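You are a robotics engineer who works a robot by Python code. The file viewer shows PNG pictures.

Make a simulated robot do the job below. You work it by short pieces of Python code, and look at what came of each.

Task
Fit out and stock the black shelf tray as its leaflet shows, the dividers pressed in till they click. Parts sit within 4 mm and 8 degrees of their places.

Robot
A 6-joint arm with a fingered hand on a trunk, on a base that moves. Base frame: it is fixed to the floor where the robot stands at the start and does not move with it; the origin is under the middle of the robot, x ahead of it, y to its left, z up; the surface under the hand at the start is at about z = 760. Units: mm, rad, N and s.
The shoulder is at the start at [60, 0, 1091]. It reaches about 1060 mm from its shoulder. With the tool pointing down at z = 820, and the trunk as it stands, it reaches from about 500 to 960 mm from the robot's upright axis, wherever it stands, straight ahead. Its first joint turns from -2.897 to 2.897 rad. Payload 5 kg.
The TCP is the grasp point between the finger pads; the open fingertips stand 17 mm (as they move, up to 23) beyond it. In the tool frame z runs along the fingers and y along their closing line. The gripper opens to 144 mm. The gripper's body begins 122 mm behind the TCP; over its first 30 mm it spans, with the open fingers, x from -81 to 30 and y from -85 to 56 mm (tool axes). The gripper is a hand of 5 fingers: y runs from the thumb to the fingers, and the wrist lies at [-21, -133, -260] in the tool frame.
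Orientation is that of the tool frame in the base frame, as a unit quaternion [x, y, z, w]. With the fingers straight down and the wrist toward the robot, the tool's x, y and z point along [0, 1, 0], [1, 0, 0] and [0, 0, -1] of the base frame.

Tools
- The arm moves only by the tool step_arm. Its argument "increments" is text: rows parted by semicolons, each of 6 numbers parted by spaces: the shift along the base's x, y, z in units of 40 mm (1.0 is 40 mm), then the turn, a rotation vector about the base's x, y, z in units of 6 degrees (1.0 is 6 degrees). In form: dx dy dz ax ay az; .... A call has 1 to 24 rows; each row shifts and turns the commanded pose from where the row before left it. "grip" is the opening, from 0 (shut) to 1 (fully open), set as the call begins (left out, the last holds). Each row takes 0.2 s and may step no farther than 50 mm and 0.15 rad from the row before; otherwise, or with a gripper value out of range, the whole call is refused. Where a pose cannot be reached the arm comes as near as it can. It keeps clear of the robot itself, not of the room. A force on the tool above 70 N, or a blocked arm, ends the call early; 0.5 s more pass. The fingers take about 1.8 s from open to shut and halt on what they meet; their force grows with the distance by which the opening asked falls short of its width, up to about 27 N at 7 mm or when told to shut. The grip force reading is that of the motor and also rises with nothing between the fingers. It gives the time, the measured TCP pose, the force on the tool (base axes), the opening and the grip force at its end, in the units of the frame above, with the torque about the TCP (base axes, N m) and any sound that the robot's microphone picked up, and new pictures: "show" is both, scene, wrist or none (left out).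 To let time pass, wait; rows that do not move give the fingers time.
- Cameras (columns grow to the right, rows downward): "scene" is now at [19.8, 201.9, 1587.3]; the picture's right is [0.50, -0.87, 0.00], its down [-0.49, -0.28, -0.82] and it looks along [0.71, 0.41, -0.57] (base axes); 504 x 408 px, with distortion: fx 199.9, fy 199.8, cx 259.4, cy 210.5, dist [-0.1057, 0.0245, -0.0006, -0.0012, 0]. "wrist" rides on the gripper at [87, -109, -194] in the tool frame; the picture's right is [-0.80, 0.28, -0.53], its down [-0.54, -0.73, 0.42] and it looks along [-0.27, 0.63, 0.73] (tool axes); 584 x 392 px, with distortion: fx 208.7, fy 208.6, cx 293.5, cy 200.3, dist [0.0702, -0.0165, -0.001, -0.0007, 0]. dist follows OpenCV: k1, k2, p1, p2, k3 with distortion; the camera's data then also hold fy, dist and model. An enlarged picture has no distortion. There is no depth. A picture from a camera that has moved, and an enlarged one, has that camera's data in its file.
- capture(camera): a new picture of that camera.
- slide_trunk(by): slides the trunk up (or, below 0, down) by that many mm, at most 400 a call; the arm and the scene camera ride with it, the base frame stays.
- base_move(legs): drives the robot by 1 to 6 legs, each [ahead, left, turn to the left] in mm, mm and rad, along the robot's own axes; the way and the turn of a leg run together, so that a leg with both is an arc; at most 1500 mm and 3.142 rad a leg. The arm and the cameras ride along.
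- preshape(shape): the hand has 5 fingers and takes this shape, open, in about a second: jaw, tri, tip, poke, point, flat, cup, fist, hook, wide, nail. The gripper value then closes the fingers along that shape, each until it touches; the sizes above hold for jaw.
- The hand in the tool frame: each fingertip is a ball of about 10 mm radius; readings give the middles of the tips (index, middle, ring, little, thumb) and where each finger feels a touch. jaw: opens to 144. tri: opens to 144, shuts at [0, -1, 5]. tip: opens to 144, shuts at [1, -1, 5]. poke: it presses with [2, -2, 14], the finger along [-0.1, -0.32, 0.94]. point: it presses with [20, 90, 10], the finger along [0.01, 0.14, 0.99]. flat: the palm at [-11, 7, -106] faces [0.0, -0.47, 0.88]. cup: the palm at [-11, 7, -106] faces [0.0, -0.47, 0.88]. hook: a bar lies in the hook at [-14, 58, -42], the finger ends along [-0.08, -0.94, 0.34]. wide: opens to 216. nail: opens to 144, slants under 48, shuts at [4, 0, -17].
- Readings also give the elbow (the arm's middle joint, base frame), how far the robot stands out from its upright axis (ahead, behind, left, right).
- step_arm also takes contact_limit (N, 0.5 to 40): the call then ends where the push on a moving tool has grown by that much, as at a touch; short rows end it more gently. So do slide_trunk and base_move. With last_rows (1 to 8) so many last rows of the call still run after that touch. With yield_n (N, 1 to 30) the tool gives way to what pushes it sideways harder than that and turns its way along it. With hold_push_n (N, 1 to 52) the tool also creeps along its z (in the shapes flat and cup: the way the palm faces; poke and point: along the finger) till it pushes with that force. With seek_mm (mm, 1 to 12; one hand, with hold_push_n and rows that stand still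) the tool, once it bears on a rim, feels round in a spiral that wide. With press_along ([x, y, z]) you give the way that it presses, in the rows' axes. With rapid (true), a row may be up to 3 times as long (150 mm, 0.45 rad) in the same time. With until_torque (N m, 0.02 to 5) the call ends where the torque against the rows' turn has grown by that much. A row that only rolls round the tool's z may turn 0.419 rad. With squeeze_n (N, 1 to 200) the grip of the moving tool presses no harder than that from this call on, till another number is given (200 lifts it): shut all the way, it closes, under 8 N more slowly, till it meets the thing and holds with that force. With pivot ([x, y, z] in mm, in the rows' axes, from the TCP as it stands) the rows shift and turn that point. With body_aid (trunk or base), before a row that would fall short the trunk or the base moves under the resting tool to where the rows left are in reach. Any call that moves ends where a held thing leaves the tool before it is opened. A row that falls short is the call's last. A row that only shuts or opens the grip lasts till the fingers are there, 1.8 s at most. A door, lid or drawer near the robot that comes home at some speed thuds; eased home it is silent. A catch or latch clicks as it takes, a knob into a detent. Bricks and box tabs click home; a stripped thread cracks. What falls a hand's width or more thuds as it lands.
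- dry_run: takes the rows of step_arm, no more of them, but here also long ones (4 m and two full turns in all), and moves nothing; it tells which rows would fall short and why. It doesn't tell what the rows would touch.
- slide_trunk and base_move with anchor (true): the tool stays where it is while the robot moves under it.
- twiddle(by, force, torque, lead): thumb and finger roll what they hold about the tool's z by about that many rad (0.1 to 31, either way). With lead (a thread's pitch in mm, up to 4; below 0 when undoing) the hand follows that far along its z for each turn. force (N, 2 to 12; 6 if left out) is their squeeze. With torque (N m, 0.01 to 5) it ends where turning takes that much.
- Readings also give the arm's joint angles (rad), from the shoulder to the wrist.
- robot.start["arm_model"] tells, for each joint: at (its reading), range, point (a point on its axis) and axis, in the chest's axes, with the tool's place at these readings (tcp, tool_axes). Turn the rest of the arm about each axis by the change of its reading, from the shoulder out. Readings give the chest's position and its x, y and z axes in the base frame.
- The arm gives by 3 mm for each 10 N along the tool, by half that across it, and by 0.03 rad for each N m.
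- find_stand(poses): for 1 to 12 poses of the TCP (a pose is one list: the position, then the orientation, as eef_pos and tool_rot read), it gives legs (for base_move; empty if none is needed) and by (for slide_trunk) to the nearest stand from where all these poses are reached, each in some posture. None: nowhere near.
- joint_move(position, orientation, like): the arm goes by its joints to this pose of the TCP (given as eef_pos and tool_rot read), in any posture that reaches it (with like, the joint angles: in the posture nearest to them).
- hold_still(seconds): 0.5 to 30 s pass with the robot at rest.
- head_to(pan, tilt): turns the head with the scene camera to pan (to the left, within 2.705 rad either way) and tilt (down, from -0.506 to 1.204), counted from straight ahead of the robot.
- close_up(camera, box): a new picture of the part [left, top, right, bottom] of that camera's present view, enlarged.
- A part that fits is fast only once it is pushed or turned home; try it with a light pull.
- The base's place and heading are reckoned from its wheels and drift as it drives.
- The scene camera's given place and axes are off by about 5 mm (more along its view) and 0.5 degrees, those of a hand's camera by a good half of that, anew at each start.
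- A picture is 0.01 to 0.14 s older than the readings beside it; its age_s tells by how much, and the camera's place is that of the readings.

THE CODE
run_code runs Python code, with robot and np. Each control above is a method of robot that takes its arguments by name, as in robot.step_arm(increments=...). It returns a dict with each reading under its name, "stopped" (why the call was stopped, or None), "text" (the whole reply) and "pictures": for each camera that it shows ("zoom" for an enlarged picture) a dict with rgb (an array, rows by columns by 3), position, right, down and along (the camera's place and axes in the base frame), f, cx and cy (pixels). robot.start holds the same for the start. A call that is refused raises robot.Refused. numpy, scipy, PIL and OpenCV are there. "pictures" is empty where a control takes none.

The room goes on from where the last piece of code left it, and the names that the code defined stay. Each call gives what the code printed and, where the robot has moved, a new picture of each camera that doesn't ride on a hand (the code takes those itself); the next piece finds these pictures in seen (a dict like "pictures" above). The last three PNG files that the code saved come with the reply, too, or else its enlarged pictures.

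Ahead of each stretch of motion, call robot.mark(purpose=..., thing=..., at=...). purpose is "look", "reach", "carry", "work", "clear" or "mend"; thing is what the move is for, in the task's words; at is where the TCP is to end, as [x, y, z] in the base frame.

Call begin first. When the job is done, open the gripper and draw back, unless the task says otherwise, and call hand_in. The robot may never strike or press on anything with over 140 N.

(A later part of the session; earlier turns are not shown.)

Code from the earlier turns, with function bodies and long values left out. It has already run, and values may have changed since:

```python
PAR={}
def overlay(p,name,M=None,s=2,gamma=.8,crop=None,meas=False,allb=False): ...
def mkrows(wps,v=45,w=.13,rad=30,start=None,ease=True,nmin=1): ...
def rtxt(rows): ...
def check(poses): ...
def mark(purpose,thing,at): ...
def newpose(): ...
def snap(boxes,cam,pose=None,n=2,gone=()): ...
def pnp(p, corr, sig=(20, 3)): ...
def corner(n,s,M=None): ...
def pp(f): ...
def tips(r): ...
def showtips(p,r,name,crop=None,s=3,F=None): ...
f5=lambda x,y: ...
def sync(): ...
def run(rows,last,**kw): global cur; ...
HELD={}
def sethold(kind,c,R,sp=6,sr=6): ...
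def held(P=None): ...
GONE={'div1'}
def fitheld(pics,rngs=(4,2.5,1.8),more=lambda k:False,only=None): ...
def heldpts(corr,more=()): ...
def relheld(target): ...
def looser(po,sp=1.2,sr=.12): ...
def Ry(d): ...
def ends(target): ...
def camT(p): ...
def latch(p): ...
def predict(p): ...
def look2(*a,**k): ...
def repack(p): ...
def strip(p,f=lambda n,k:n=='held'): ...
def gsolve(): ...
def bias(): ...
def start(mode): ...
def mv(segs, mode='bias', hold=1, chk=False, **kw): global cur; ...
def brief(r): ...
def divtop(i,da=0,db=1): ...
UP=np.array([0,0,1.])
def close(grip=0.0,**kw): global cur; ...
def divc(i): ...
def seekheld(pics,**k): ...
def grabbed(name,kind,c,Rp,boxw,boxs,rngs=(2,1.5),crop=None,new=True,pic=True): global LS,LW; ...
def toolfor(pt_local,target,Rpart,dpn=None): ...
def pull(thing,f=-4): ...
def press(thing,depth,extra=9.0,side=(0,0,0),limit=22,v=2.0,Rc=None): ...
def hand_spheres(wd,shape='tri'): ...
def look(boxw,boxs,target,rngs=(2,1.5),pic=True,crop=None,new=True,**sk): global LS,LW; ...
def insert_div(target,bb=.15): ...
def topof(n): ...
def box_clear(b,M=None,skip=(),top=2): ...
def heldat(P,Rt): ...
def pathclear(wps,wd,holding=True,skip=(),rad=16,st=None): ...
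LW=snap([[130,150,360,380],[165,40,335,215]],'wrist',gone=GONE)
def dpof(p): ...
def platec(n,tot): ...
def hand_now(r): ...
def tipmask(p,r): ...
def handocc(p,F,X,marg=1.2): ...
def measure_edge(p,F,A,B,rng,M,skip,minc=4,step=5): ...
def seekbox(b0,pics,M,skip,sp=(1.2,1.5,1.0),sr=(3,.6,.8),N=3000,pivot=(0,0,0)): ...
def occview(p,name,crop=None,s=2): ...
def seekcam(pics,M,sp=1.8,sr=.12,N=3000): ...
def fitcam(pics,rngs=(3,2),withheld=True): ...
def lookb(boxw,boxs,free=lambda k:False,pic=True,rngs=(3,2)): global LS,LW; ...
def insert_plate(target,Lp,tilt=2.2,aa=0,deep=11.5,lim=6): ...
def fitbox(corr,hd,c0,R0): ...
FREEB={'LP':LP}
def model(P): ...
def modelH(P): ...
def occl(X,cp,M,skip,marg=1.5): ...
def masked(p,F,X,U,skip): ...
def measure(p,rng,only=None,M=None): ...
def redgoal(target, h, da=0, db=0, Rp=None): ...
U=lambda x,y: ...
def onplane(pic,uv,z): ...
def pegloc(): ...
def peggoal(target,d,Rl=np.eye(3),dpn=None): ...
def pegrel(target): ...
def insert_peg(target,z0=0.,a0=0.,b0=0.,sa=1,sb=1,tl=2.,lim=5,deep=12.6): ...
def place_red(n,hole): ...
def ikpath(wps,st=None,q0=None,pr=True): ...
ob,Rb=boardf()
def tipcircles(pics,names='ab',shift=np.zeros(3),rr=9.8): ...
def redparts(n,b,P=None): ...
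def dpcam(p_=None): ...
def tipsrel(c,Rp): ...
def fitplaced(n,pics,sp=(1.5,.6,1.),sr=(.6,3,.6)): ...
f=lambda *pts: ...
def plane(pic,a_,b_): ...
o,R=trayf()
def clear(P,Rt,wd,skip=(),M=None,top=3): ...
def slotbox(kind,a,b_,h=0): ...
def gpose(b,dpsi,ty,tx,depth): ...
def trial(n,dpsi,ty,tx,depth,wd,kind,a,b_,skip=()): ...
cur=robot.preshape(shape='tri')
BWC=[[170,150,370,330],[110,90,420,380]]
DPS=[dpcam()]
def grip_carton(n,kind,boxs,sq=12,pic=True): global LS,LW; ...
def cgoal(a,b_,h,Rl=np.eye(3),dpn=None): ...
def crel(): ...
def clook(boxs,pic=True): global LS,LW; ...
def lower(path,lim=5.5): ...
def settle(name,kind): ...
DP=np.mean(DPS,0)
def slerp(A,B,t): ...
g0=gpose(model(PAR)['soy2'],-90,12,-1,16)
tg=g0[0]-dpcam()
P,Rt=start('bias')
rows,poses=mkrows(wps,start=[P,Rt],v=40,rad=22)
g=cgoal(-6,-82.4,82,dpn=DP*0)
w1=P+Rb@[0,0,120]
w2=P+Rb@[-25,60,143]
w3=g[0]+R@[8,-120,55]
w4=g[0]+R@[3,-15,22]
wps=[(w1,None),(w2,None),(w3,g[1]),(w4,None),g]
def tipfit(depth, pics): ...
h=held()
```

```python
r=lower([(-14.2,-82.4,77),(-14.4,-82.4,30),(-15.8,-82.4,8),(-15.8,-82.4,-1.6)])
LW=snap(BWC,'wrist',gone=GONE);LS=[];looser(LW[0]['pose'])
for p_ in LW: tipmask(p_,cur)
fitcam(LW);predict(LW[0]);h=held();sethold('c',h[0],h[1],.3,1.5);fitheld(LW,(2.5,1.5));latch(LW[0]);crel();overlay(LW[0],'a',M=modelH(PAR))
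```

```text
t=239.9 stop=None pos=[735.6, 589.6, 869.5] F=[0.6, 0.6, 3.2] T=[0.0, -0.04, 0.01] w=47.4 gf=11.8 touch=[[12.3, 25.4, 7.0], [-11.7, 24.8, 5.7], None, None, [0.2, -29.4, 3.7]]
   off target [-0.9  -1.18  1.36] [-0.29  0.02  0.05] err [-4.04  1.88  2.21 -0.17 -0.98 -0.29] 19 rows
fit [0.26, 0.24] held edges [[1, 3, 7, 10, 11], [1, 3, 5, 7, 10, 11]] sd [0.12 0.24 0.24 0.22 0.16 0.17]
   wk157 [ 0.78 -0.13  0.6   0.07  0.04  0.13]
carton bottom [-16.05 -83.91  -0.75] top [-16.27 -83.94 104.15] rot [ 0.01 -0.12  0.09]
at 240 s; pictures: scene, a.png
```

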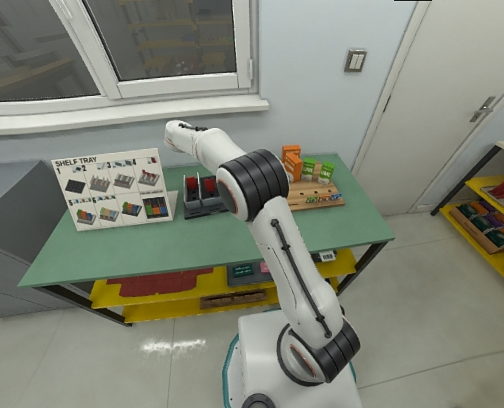

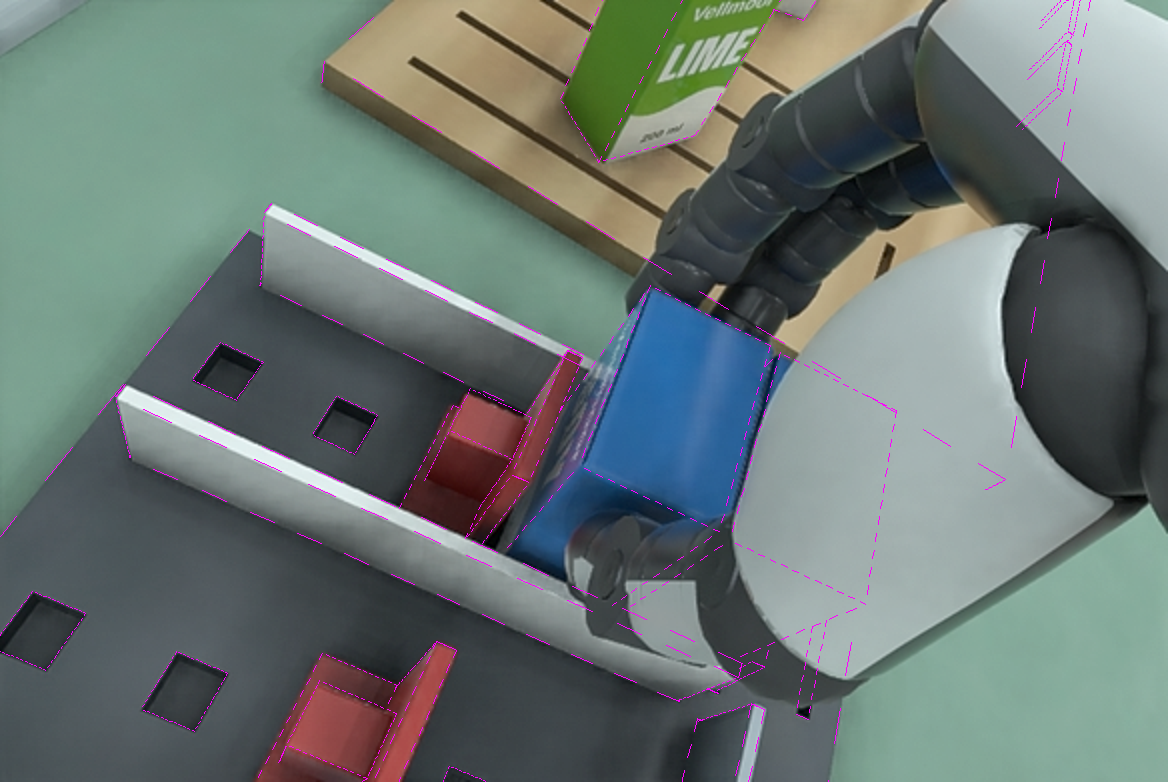

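```python
settle('S2','c');FREEB['S2']=(FREEB['S2'][0]+R@[0,.4,0],)+FREEB['S2'][1:]
mark('clear','second soy carton',np.array(cur['eef_pos'])+45*UP)
close(0.47)
DP=np.mean(DPS[-4:],0)
def reach(g0,wd,grip,hv=36,up=52,zt=932,side=(0,0,0),side0=(0,0,0),go=True,thing='carton'):
    P,Rt=start('bias');hov=g0[0]-DP+hv*UP
    w1=P+up*UP+np.array(side0);w3=hov+np.array(side);w3[2]=max(zt,hov[2]+10)
    wps=[(w1,None),(w3,g0[1]),(hov,g0[1])]
    pathclear([(w+DP,r_) for w,r_ in wps],wd,holding=False,rad=22,st=[P+DP,Rt])
    if not go:
        rows,poses=mkrows(wps,start=[P,Rt],v=44,w=.14,rad=22);print(len(rows));check(poses);return
    mark('reach',thing,g0[0]-DP)
    return mv([(wps,dict(v=44,w=.14,rad=22))],chk=True,**({} if grip is None else dict(grip=grip)))
M=model(PAR);g0=gpose(M['lime2'],0,0,-3,15);print(clear(*g0,54,skip=('lime2',)))
reach(g0,68,None,go=False,zt=938)
```

```text
S2 [-16.16 -83.92] 0.08859347868963051
t=242.0 stop=None pos=[735.2, 589.7, 869.6] F=[0.4, -0.2, 0.1] T=[0.02, 0.0, -0.02] w=66.3 gf=0.0 mean force=[0.17, -0.21, 0.22]
[(18.2, 'cr1', [2.0, -49.0, -30.0]), (35.7, 'cr2', [15.0, 54.0, -26.0]), (45.6, 'lime3', [-13.0, 37.0, 6.0])]
hand [(3.8, 'S2'), (13.0, 'S1'), (21.2, 'cr1'), (21.4, 'lime2')] part []
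12
ik err 0.0 min [-0.48  0.37  1.15 -1.22  0.7   0.16] max [ 0.28  0.65  1.48 -0.42  1.78  1.56] step [0.09 0.07 0.11 0.16 0.16 0.27]
at 242 s; pictures: scene
```

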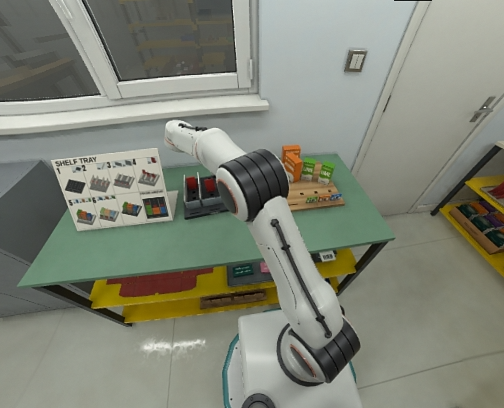

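```python
r=reach(g0,68,None,zt=938,thing='lime carton')
dp=lookb(BWC,[[285,140,335,184],[244,140,340,220]],free=lambda k:k in('lime2x','lime2y','lime2t'))
print([PAR['lime2'+k] for k in 'xyt'],dpcam());tipsrel(topof('lime2'),model(PAR)['lime2'][1])
```

```text
hand [(3.8, 'S2'), (13.0, 'S1'), (21.2, 'cr1'), (21.4, 'lime2')] part []
ik err 0.0 min [-0.48  0.37  1.15 -1.22  0.7   0.16] max [ 0.28  0.65  1.48 -0.42  1.78  1.56] step [0.09 0.07 0.11 0.16 0.16 0.27]
t=245.6 stop=None pos=[893.5, 229.9, 906.2] F=[-0.1, -0.2, -0.4] T=[0.0, 0.01, -0.02] w=66.3 gf=0.1
   off target [-0.54  0.44  0.4 ] [ 0.92 -1.09  0.28] err [-3.95  1.42  1.3   0.57 -0.65 -0.11] 13 rows
fit [0.39, 0.33, 0.38, 0.27] [ 2.7  -0.99 -0.4  -0.22  0.02 -0.06] dp [ 2.52 -1.81 -0.04]
[np.float64(893.5641233637374), np.float64(229.1493292286973), np.float64(-11.939891683671252)] [ 2.98 -0.83 -4.67]
index [48.21 13.64 22.48]
middle [ 46.37 -11.18  22.36]
thumb [-42.09   0.2   19.11]
at 246 s; pictures: scene, a.png, b.png
```

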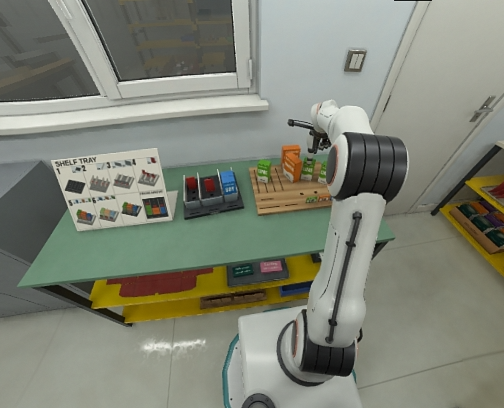

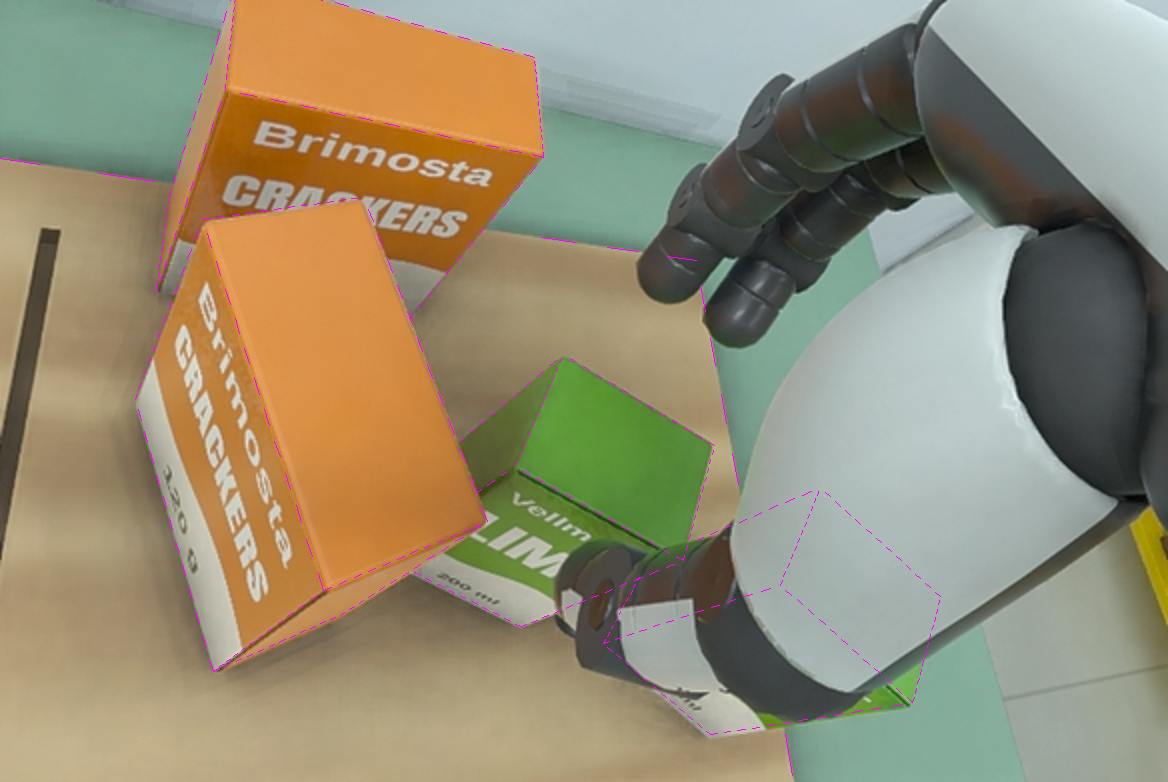

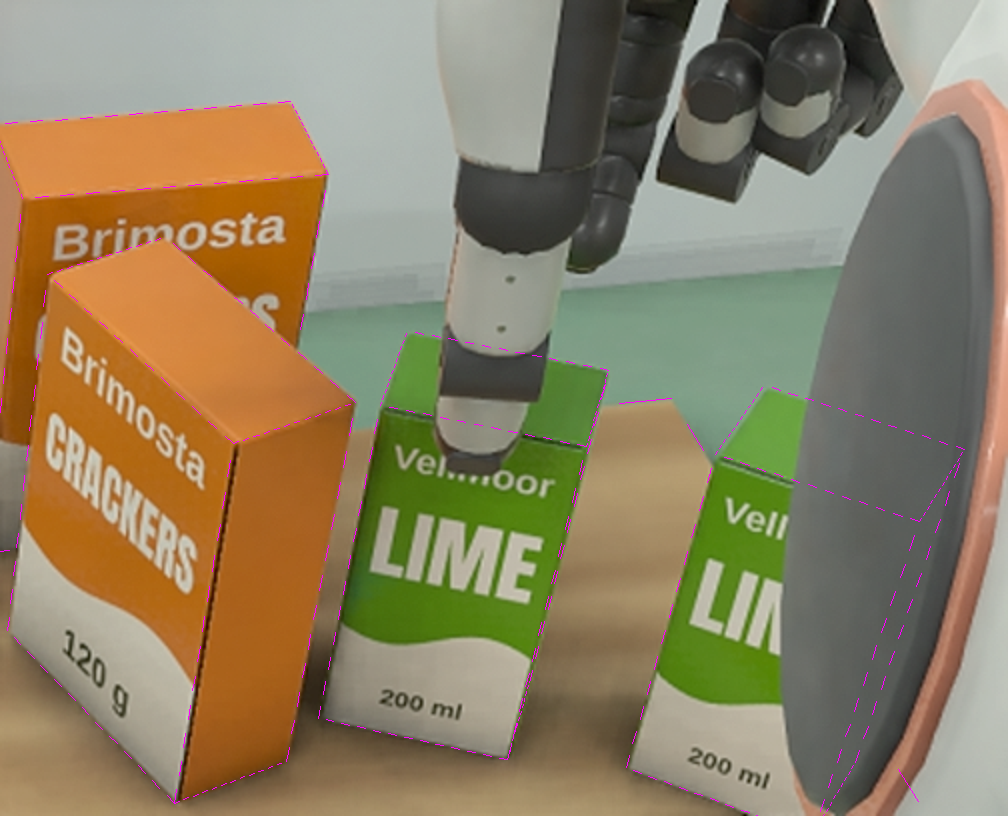

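```python
g0=gpose(model(PAR)['lime2'],0,0,-2.5,15);tg=g0[0]-dpcam()
r=mv([([(tg+20*UP,g0[1]),(tg,g0[1])],dict(v=13,rad=6))],mode='meas',hold=0,grip=0.38)
grip_carton('lime2','c',[[285,146,335,190]])
P,Rt=start('bias');g=cgoal(15,82.4,57,dpn=DP*0)
w1=P+Rb@[0,-3,120];w2=P+Rb@[-10,55,143];w3=g[0]+R@[-10,-120,72];w4=g[0]+R@[-4,-12,36]
wps=[(w1,None),(w2,None),(w3,g[1]),(w4,None),g];pathclear(wps,36,rad=22)
rows,poses=mkrows(wps,start=[P,Rt],v=42,rad=22);print(len(rows));check(poses)
```

```text
t=246.9 stop=None pos=[890.8, 229.9, 869.5] F=[-0.5, -0.3, -0.7] T=[0.0, -0.06, 0.0] w=54.3 gf=0.1
   off target [-0.55  0.08 -1.07] [ 0.11  0.04 -0.24] err [-4.49  1.5   0.22  0.67 -0.61 -0.35] 4 rows
t=248.6 stop=None pos=[890.7, 230.2, 869.7] F=[0.5, 0.2, -0.7] T=[-0.01, 0.02, 0.0] w=31.9 gf=11.9 mean force=[-0.1, -0.07, 0.19] touch=[[12.1, 18.2, 5.6], [-13.3, 18.1, 5.3], None, None, [0.1, -19.1, 5.9]]
[[11.8, 25.6, 5.9], [-13.5, 26.4, 6.3], [-35.1, -10.2, -85.9], [-51.3, -11.0, -93.9], [0.5, -28.3, 4.4]]
seek [ 0.27  0.36 -0.56  0.32  0.61  0.56]
fit [0.34, 0.36, 0.4] held edges [[3, 5, 7, 8, 11], [3, 5, 7, 8, 11], [1, 3, 5, 7, 8, 9, 10]] sd [0.16 0.11 0.2  0.11 0.14 0.18]
   wk160 [ 3.65 -0.18 -0.12 -0.02  0.2  -0.18]
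   sk161 [-0.11  0.07  0.09  0.05  0.04 -0.04]
moved [ 0.47  0.29 -0.68] [0.17 0.58 0.33]
index [ 26.19  12.77 -14.13]
middle [ 26.83 -12.53 -14.45]
thumb [-27.8    1.85 -15.3 ]
hand [(18.6, 'cr1'), (41.5, 'cr2'), (42.5, 'lime3'), (55.6, 'leaf')] part [(9.4, 'cr1'), (9.8, 'board'), (12.2, 'D2'), (12.6, 'D1')]
19
ik err 0.0 min [-0.53  0.28  1.23 -0.63  0.71  0.07] max [ 0.28  0.52  1.41 -0.44  1.01  0.4 ] step [0.06 0.05 0.08 0.06 0.11 0.09]
at 249 s; pictures: scene, a.png, b.png
```

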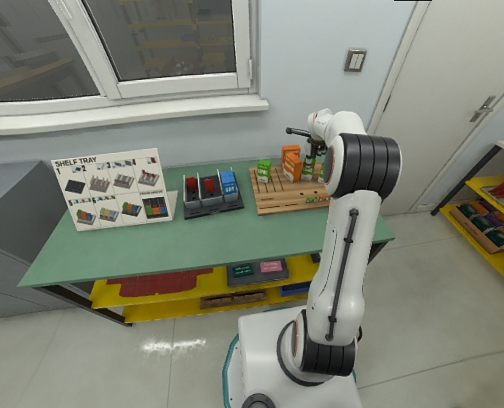

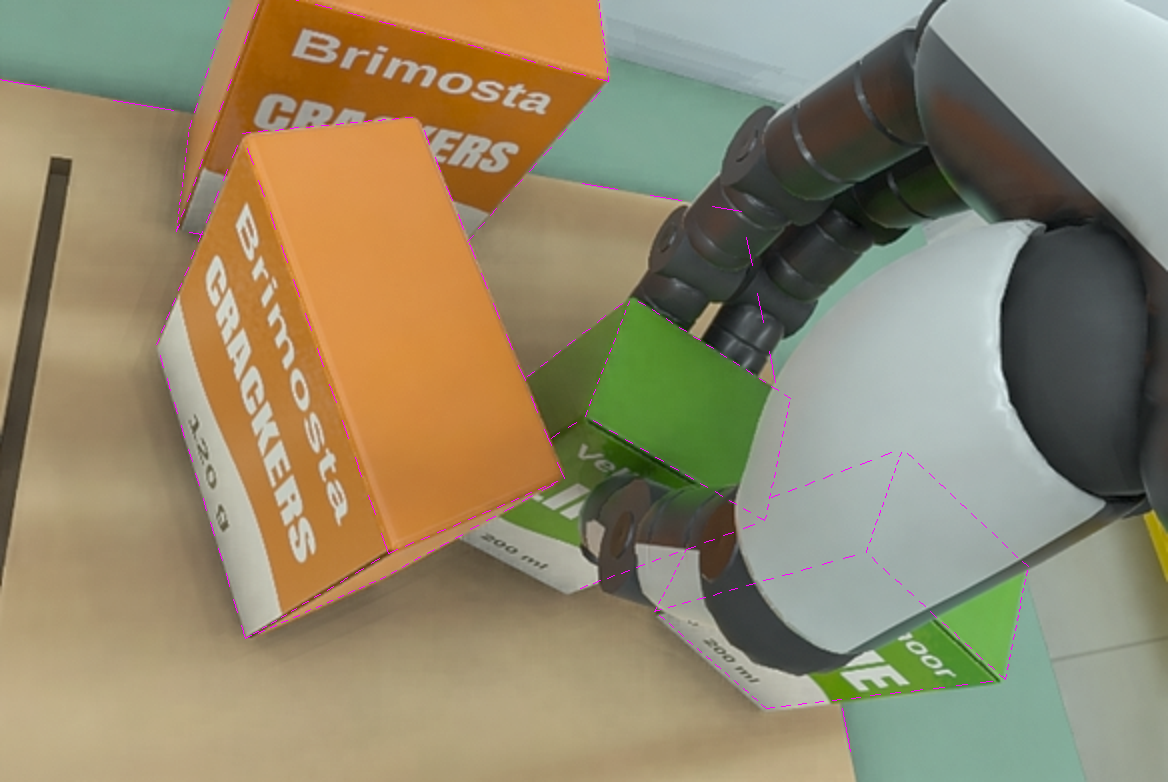

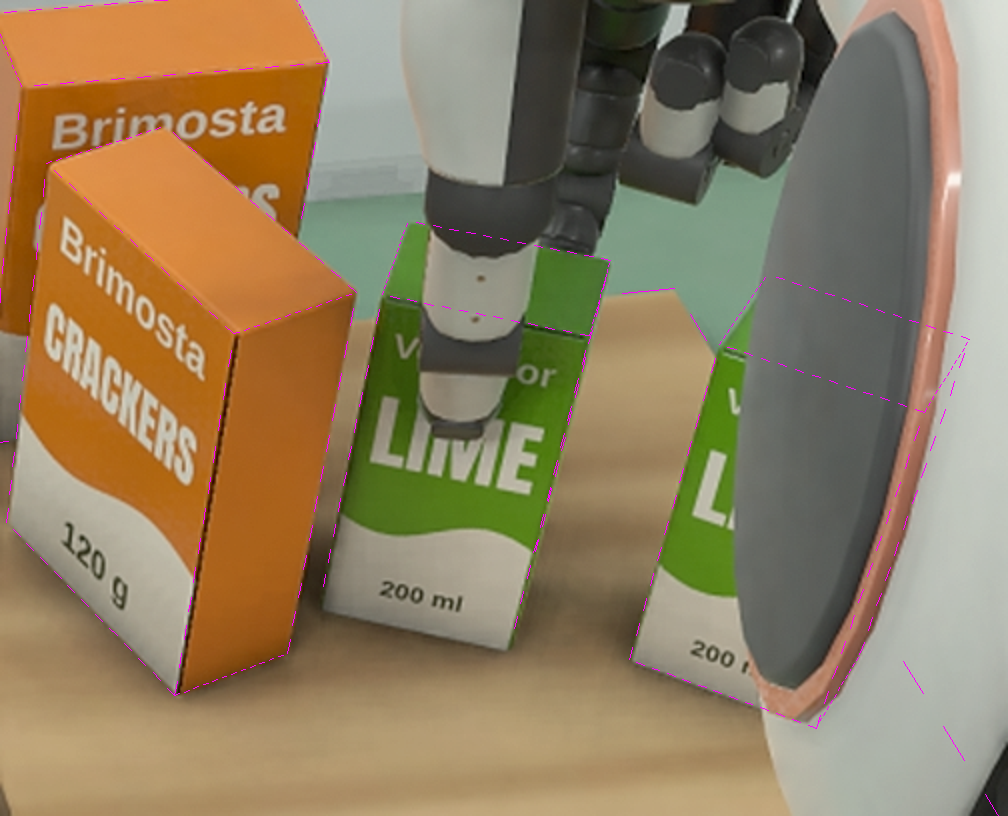

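```python
w1=P+Rb@[3,-12,126];w2=P+Rb@[-8,50,145]
wps=[(w1,None),(w2,None),(w3,g[1]),(w4,None),g];pathclear(wps,36,rad=22)
mark('carry','lime carton to the left lane',cgoal(24,82.4,0,dpn=DP*0)[0])
r=mv([(wps,dict(v=42,rad=22))],chk=True)
clook([[172,156,226,200],[172,160,256,228]])
```

```text
hand [(19.1, 'cr1'), (41.7, 'cr2'), (42.2, 'lime3'), (55.6, 'leaf')] part [(9.8, 'board'), (12.2, 'D2'), (12.6, 'D1'), (14.4, 'R1')]
ik err 0.0 min [-0.53  0.28  1.2  -0.63  0.71  0.05] max [ 0.29  0.52  1.4  -0.43  1.02  0.4 ] step [0.06 0.05 0.09 0.06 0.11 0.09]
t=253.4 stop=None pos=[699.2, 756.8, 930.0] F=[-0.2, 0.0, -1.5] T=[0.03, -0.03, -0.02] w=33.5 gf=12.0 touch=[[12.0, 18.3, 4.7], [-13.3, 18.2, 5.0], None, None, [0.7, -20.1, 4.1]]
   off target [-1.16 -0.68  0.86] [ 0.9  -0.26 -0.12] err [-4.65  0.77  1.95  1.04  0.08 -0.39] 20 rows
seek [-0.78 -0.22  1.14 -0.62 -0.11  0.18]
fit [0.25, 0.23, 0.23, 0.14] held edges [[2, 3, 4, 5, 7, 8, 9, 11], [2, 3, 4, 5, 7, 8, 9, 11], [0, 1, 3, 4, 5, 7, 8, 9, 10], [0, 1, 3, 4, 5, 7, 8, 9, 10]] sd [0.14 0.08 0.15 0.06 0.08 0.12]
   sk163 [-0.14 -0.42  0.34 -0.05  0.01  0.06]
   wk162 [-0.11  0.67  0.51 -0.02 -0.03  0.2 ]
carton bottom [15.54 83.4  58.19] top [ 13.86  83.02 163.08] rot [ 0.21 -0.92  0.17]
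   moved in hand [-0.61 -0.27  1.01] [-0.72 -0.2   0.15]
at 253 s; pictures: scene, a.png, b.png
```

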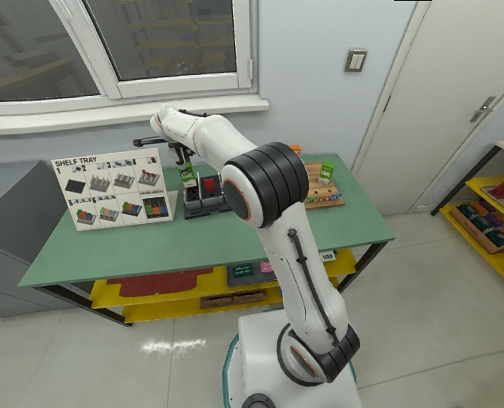

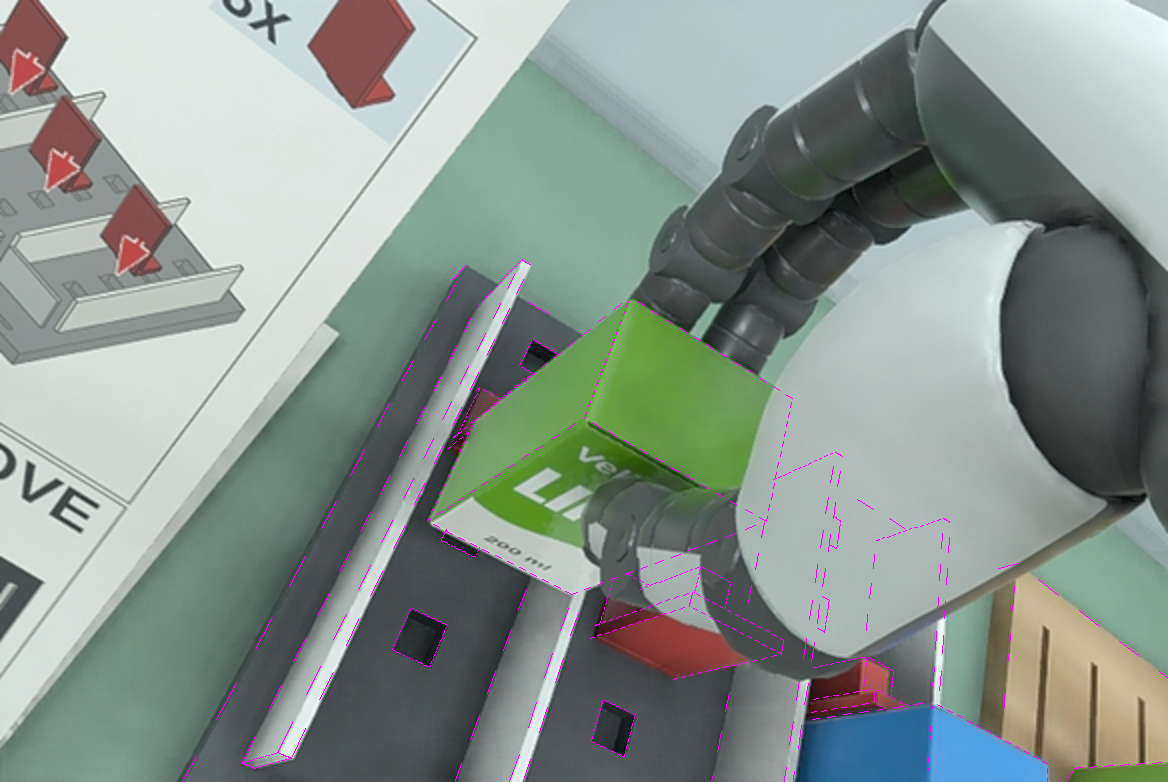

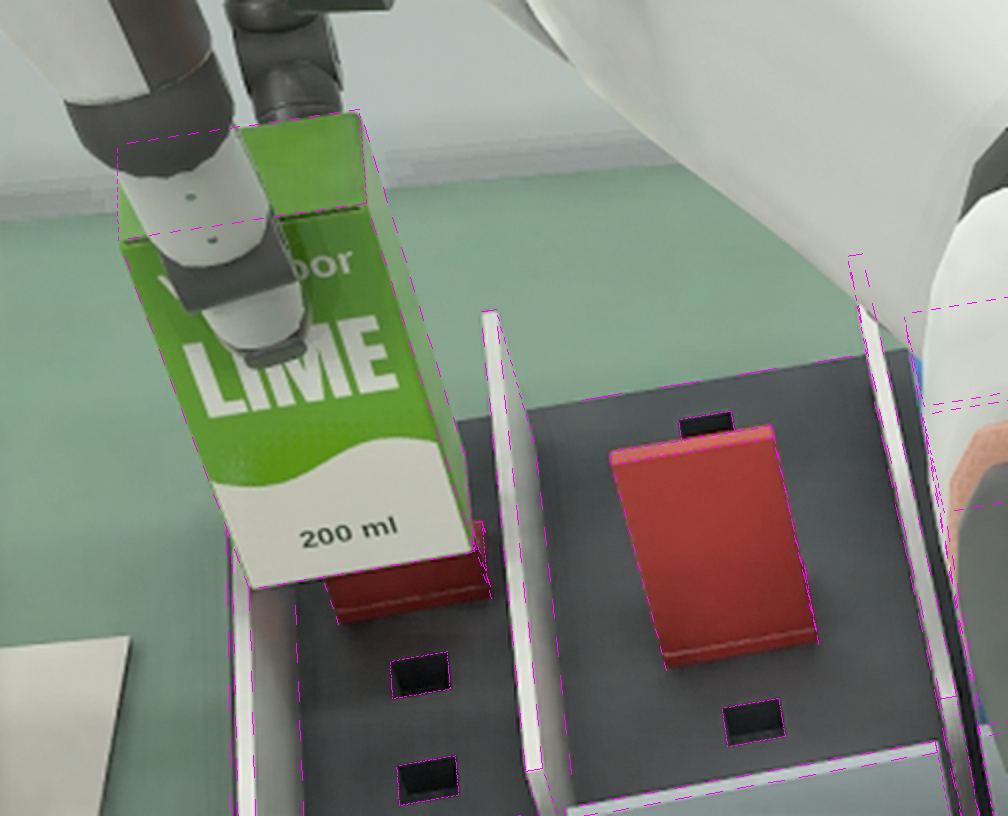

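```python
r=lower([(18,82.4,50),(23.6,82.4,14),(23.6,82.4,-1.0)])
clook([[172,162,226,206],[172,160,256,228]])
```

```text
t=256.4 stop=None pos=[710.8, 760.8, 871.8] F=[1.5, 0.3, 1.0] T=[0.02, 0.01, -0.03] w=34.0 gf=12.1 touch=[[11.7, 18.0, 4.4], [-13.0, 19.3, 4.9], None, None, [0.3, -19.5, 4.0]]
   off target [2.46 0.83 0.96] [-0.02 -0.38 -0.03] err [-2.19  1.6   2.91  1.02 -0.31 -0.43] 14 rows
seek [0.26 0.05 0.09 0.28 0.15 0.29]
fit [0.3, 0.21, 0.18, 0.23] held edges [[3, 5, 7, 8, 9, 11], [3, 5, 7, 8, 9, 11], [1, 3, 5, 7, 8, 9, 10], [1, 3, 5, 7, 8, 9, 10]] sd [0.15 0.07 0.17 0.08 0.13 0.13]
   wk164 [0.75 0.64 0.56 0.06 0.07 0.13]
   sk165 [-0.08 -0.17  0.07 -0.03 -0.    0.04]
carton bottom [25.63 81.5   0.4 ] top [ 25.45  81.3  105.3 ] rot [ 0.11 -0.1   0.38]
   moved in hand [ 0.27 -0.    0.07] [0.27 0.12 0.14]
at 256 s; pictures: scene, a.png, b.png
```

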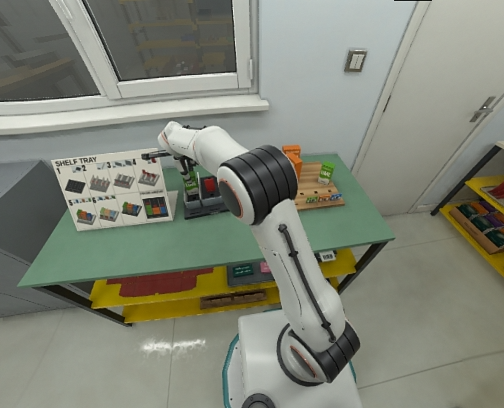

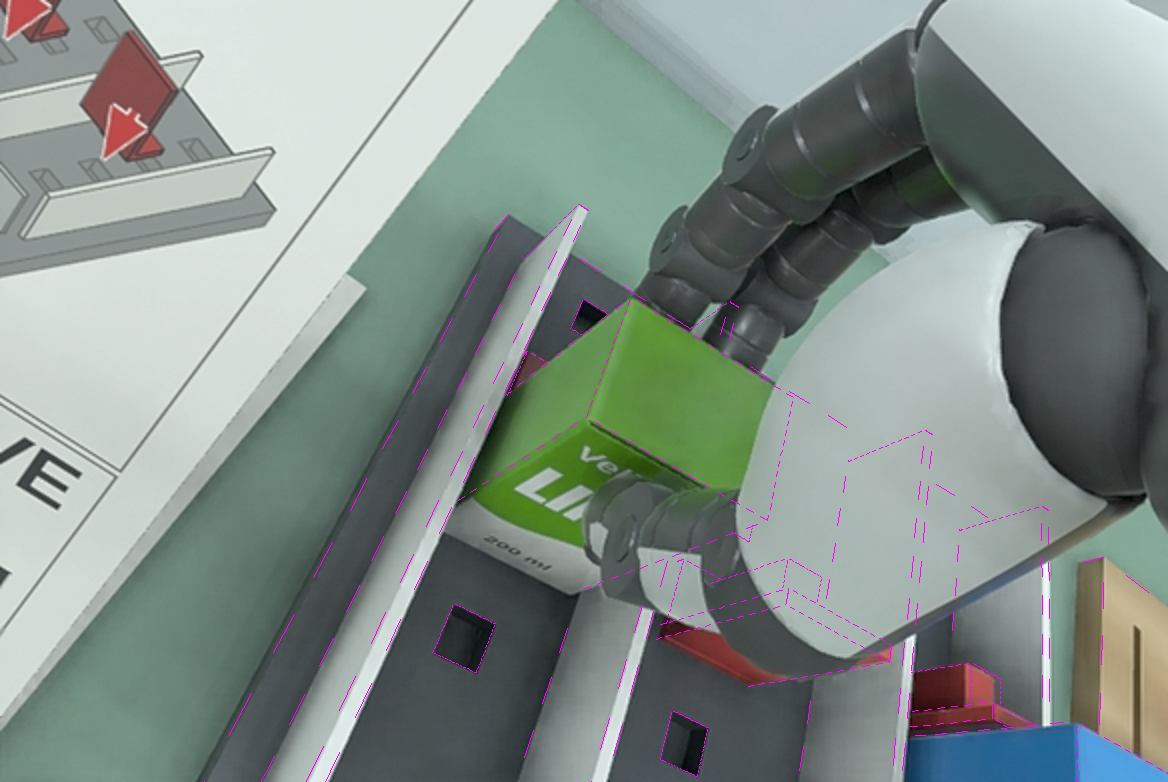

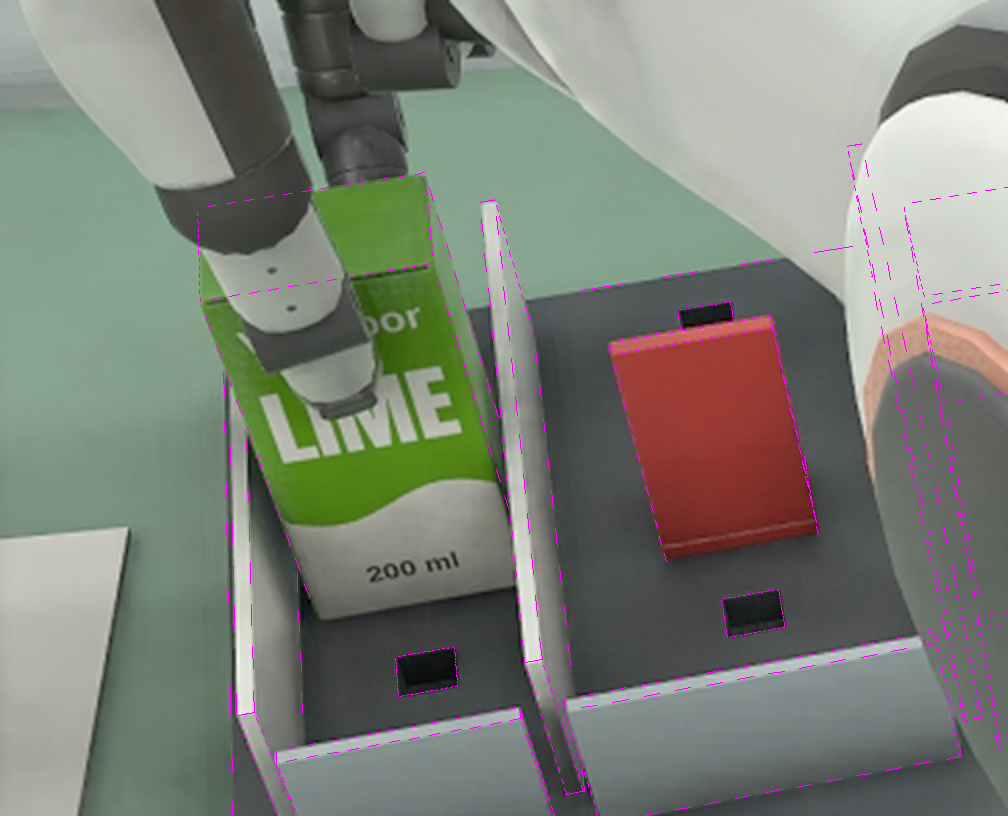

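```python
P,Rt=start('meas');d=R@[-2.3,.7,0]
r=mv([([(P+2.4*UP+d*.5,None),(P+2.4*UP+d,None),(P+d,None)],dict(v=2.7,rad=0,ease=False))],mode='meas')
clook([[172,162,226,206],[172,160,256,228]],pic=False)
```

```text
t=257.3 stop=None pos=[706.5, 760.4, 871.9] F=[0.4, -1.0, 1.4] T=[0.0, 0.0, 0.02] w=34.0 gf=11.9 touch=[[11.9, 17.7, 5.2], [-12.8, 18.0, 4.6], None, None, [0.2, -19.8, 3.3]]
   off target [-1.91 -0.15  0.1 ] [0. 0. 0.] err [-4.1   1.45  3.01  1.02 -0.31 -0.43] 4 rows
seek [ 0.02 -0.02  0.12 -0.24 -0.06 -0.19]
fit [0.31, 0.2, 0.21, 0.21] held edges [[3, 5, 7, 8, 9, 11], [3, 5, 7, 8, 9, 11], [1, 3, 5, 7, 8, 9, 10], [1, 5, 7, 8, 9, 10]] sd [0.16 0.08 0.18 0.09 0.14 0.14]
   wk166 [0.65 1.61 0.77 0.02 0.04 0.13]
   sk167 [-0.12 -0.16 -0.09 -0.01  0.01  0.01]
carton bottom [23.47 82.68  0.4 ] top [ 23.41  82.81 105.3 ] rot [-0.07 -0.03  0.21]
   moved in hand [-0.04 -0.05  0.07] [-0.19  0.03 -0.18]
at 257 s; pictures: scene, 869_zoom.png, 870_zoom.png, 871_zoom.png
```

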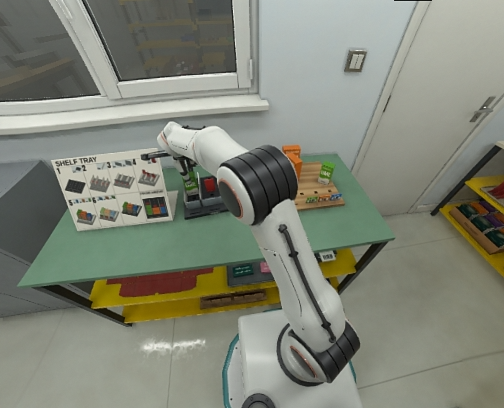

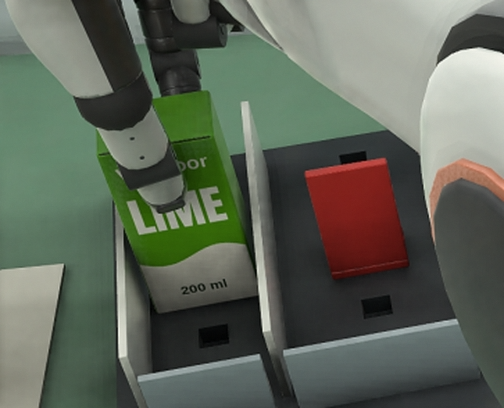

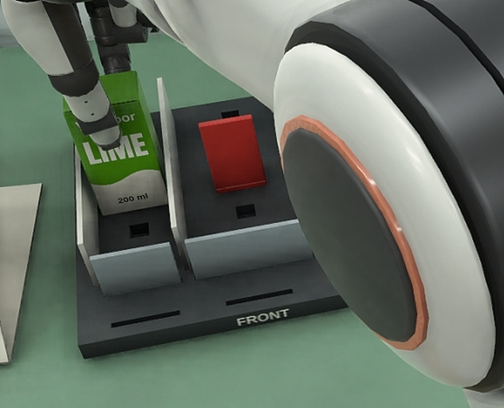

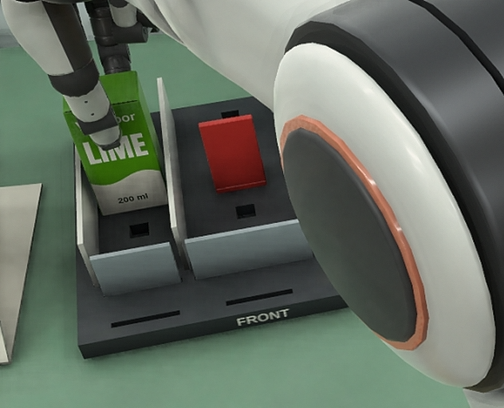

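```python
settle('L1','c')
mark('clear','lime carton',np.array(cur['eef_pos'])+45*UP)
close(0.5)
DP=np.mean(DPS[-5:],0);print(DP)
M=model(PAR);g0=gpose(M['lime1'],90,-10,-7,18);print(clear(*g0,72,skip=('lime1',)))
r=reach(g0,72,None,zt=925,up=50,thing='second lime carton',side=(-8,20,0))
dp=lookb(BWC,[[240,146,290,190],[200,146,300,226]],free=lambda k:k in('lime1x','lime1y','lime1t'))
print([PAR['lime1'+k] for k in 'xyt'],dpcam());tipsrel(topof('lime1'),model(PAR)['lime1'][1])
```

```text
L1 [23.44 82.75] 0.2101656603306221
t=260.1 stop=None pos=[707.2, 760.7, 872.2] F=[-1.0, 0.5, -0.1] T=[0.0, 0.0, -0.01] w=71.4 gf=0.0 mean force=[0.42, -0.12, -0.06]
[ 2.17  1.29 -3.96]
[(67.6, 'cr1', [2.0, -56.0, -37.0]), (70.9, 'board', [0.0, -47.0, 5.0]), (96.2, 'S2', [15.0, 62.0, -32.0])]
hand [(12.1, 'lime1'), (17.8, 'L1'), (20.3, 'S2'), (23.9, 'R1')] part []
ik err 0.0 min [-0.52  0.4   1.27 -0.63  0.64 -1.93] max [0.2  0.57 1.47 0.48 1.17 0.45] step [0.09 0.05 0.08 0.23 0.15 0.37]
t=263.4 stop=None pos=[843.3, 440.4, 903.3] F=[-0.2, -1.4, 0.1] T=[0.05, -0.02, 0.02] w=71.4 gf=0.1
   off target [0.01 0.24 0.47] [0.21 0.42 0.02] err [-3.72  1.5   1.82  0.68  0.77 -0.2 ] 12 rows
fit [0.21, 0.23, 0.45, 0.23] [ 0.06 -1.75 -0.41  0.04 -0.11 -0.05] dp [ 0.46 -1.79 -0.06]
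[np.float64(845.7475909347766), np.float64(441.3773009890313), np.float64(-15.819234966533507)] [ 1.92 -0.5  -5.  ]
index [-11.33  45.45  20.33]
middle [12.24 44.85 24.26]
thumb [  1.12 -48.84  12.8 ]
at 263 s; pictures: scene, a.png, b.png
```

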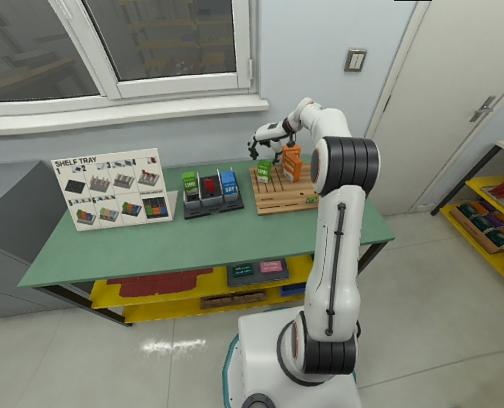

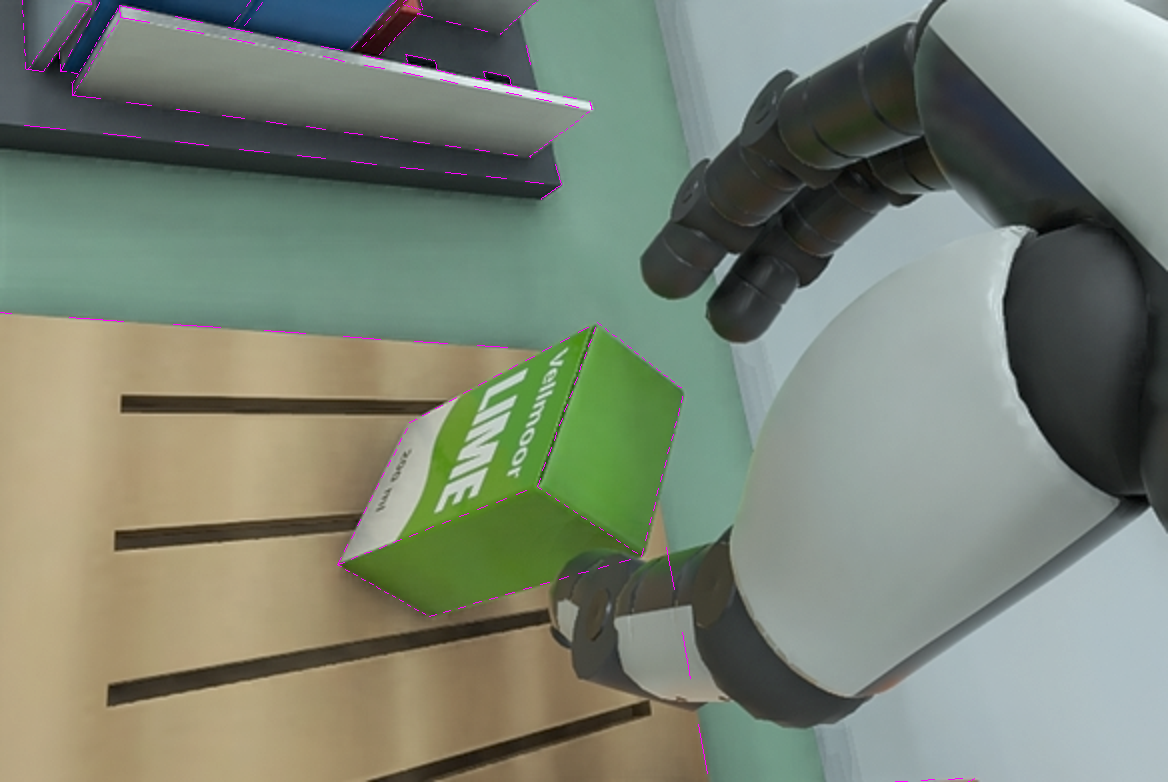

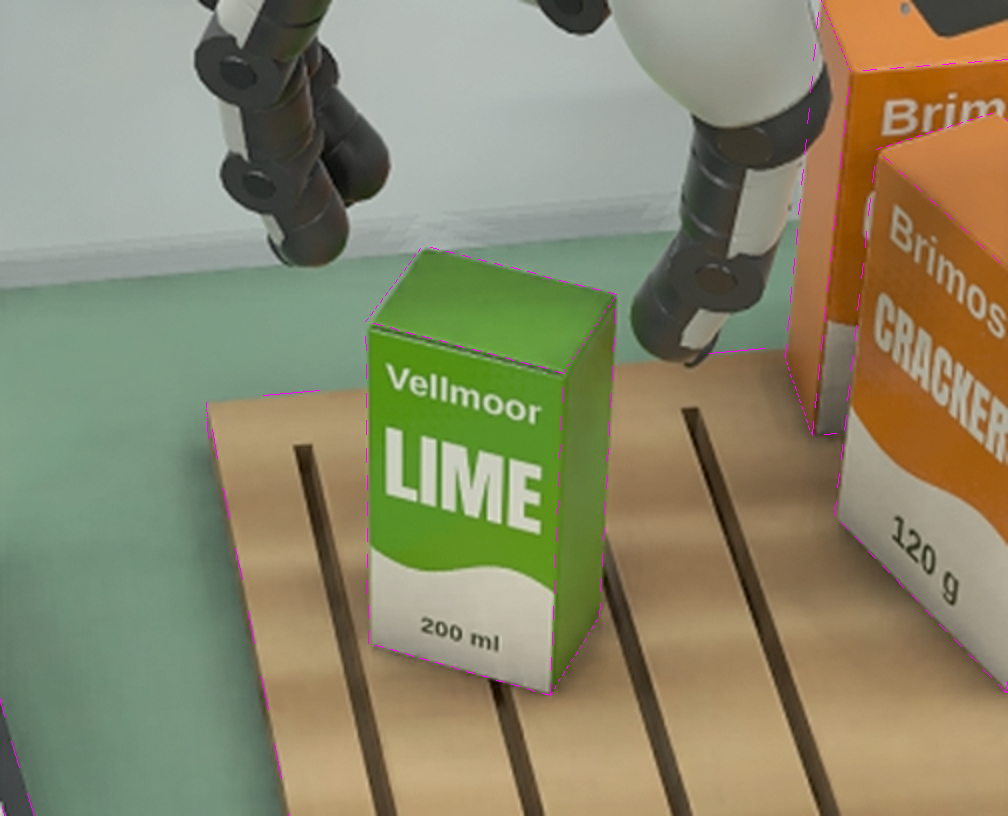

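```python
g0=gpose(model(PAR)['lime1'],90,-10,-7,18);tg=g0[0]-dpcam()
r=mv([([(tg+20*UP,g0[1]),(tg,g0[1])],dict(v=13,rad=6))],mode='meas',hold=0)
grip_carton('lime1','c',[[240,150,290,194]])
P,Rt=start('bias');g=cgoal(-44,82.4,57,dpn=DP*0)
w1=P+Rb@[-8,12,105];w2=cgoal(-35,-120,132,dpn=DP*0);w3=cgoal(-44,-15,130,dpn=DP*0);w4=cgoal(-46,70,92,dpn=DP*0)
wps=[(w1,slerp(Rt,g[1],.3)),w2,w3,w4,g];pathclear(wps,52,rad=22)
rows,poses=mkrows(wps,start=[P,Rt],v=40,rad=22);print(len(rows));check(poses)
for a,h in((-44,57),(-36,45),(-26,25),(-17,8),(-17,0)):
    t=cgoal(a,82.4,h);print(a,h,clear(t[0]+dpcam(),t[1],52,top=2),clear(t[0]+dpcam(),t[1],64,top=1))
```

```text
t=264.6 stop=None pos=[842.3, 441.3, 865.1] F=[0.5, -1.0, -0.2] T=[0.03, -0.03, 0.0] w=71.4 gf=0.0
   off target [-0.78 -1.19 -2.77] [ 0.32 -0.09 -0.14] err [-4.5   0.31 -0.95  1.    0.69 -0.34] 4 rows
t=266.3 stop=None pos=[842.3, 441.1, 864.8] F=[-0.4, 1.0, 0.0] T=[0.01, 0.04, -0.02] w=49.1 gf=12.3 mean force=[-0.03, 0.15, -0.04] touch=[[12.1, 24.9, 5.0], [-12.3, 25.9, 3.5], None, None, [-0.7, -29.1, 5.0]]
[[12.4, 32.9, 6.5], [-11.9, 32.4, 5.2], [-35.2, -10.3, -84.8], [-50.6, -9.8, -93.7], [0.5, -38.1, 4.6]]
seek [-0.39 -0.26 -0.13 -0.24  0.78  0.22]
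fit [0.2, 0.19, 0.32] held edges [[1, 3, 5, 7, 8, 9, 10], [1, 3, 5, 7, 8, 9, 10], [1, 3, 5, 7, 8, 9, 10]] sd [0.25 0.11 0.2  0.08 0.14 0.14]
   sk171 [ 0.36 -0.18 -0.46  0.    0.02  0.03]
   wk170 [ 0.27 -1.72 -0.11 -0.07 -0.07  0.01]
moved [-0.37 -0.25 -0.1 ] [-0.    0.54  0.21]
index [-12.52  34.65 -19.07]
middle [ 11.15  33.78 -13.46]
thumb [ -0.17 -36.14 -23.84]
hand [(34.7, 'leaf'), (50.9, 'L1'), (74.5, 'cr1'), (81.3, 'R2')] part [(12.1, 'board'), (12.2, 'D2'), (12.6, 'D1'), (22.9, 'S1')]
14
ik err 0.0 min [-0.27  0.54  1.    0.21  1.16 -2.39] max [ 0.2   0.6   1.29  0.51  1.83 -2.01] step [0.06 0.03 0.12 0.08 0.15 0.09]
-44 57 [(30.2, 'leaf', [-12.0, 61.0, -25.0]), (46.4, 'L1', [-13.0, 36.0, 6.0])] [(26.6, 'leaf', [-13.0, 62.0, -18.0])]
-36 45 [(22.8, 'leaf', [-12.0, 65.0, -32.0]), (32.3, 'L1', [-13.0, 36.0, 6.0])] [(19.8, 'leaf', [-12.0, 69.0, -32.0])]
-26 25 [(12.2, 'L1', [-13.0, 36.0, 6.0]), (14.8, 'leaf', [-12.0, 70.0, -40.0])] [(11.6, 'leaf', [-12.0, 73.0, -40.0])]
-17 8 [(1.8, 'L1', [-13.0, 36.0, 6.0]), (13.7, 'leaf', [-12.0, 70.0, -40.0])] [(6.7, 'L1', [-13.0, 42.0, 6.0])]
-17 0 [(1.8, 'L1', [-13.0, 36.0, 6.0]), (15.0, 'leaf', [-12.0, 70.0, -40.0])] [(6.7, 'L1', [-13.0, 42.0, 6.0])]
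at 266 s; pictures: scene, a.png, b.png
```

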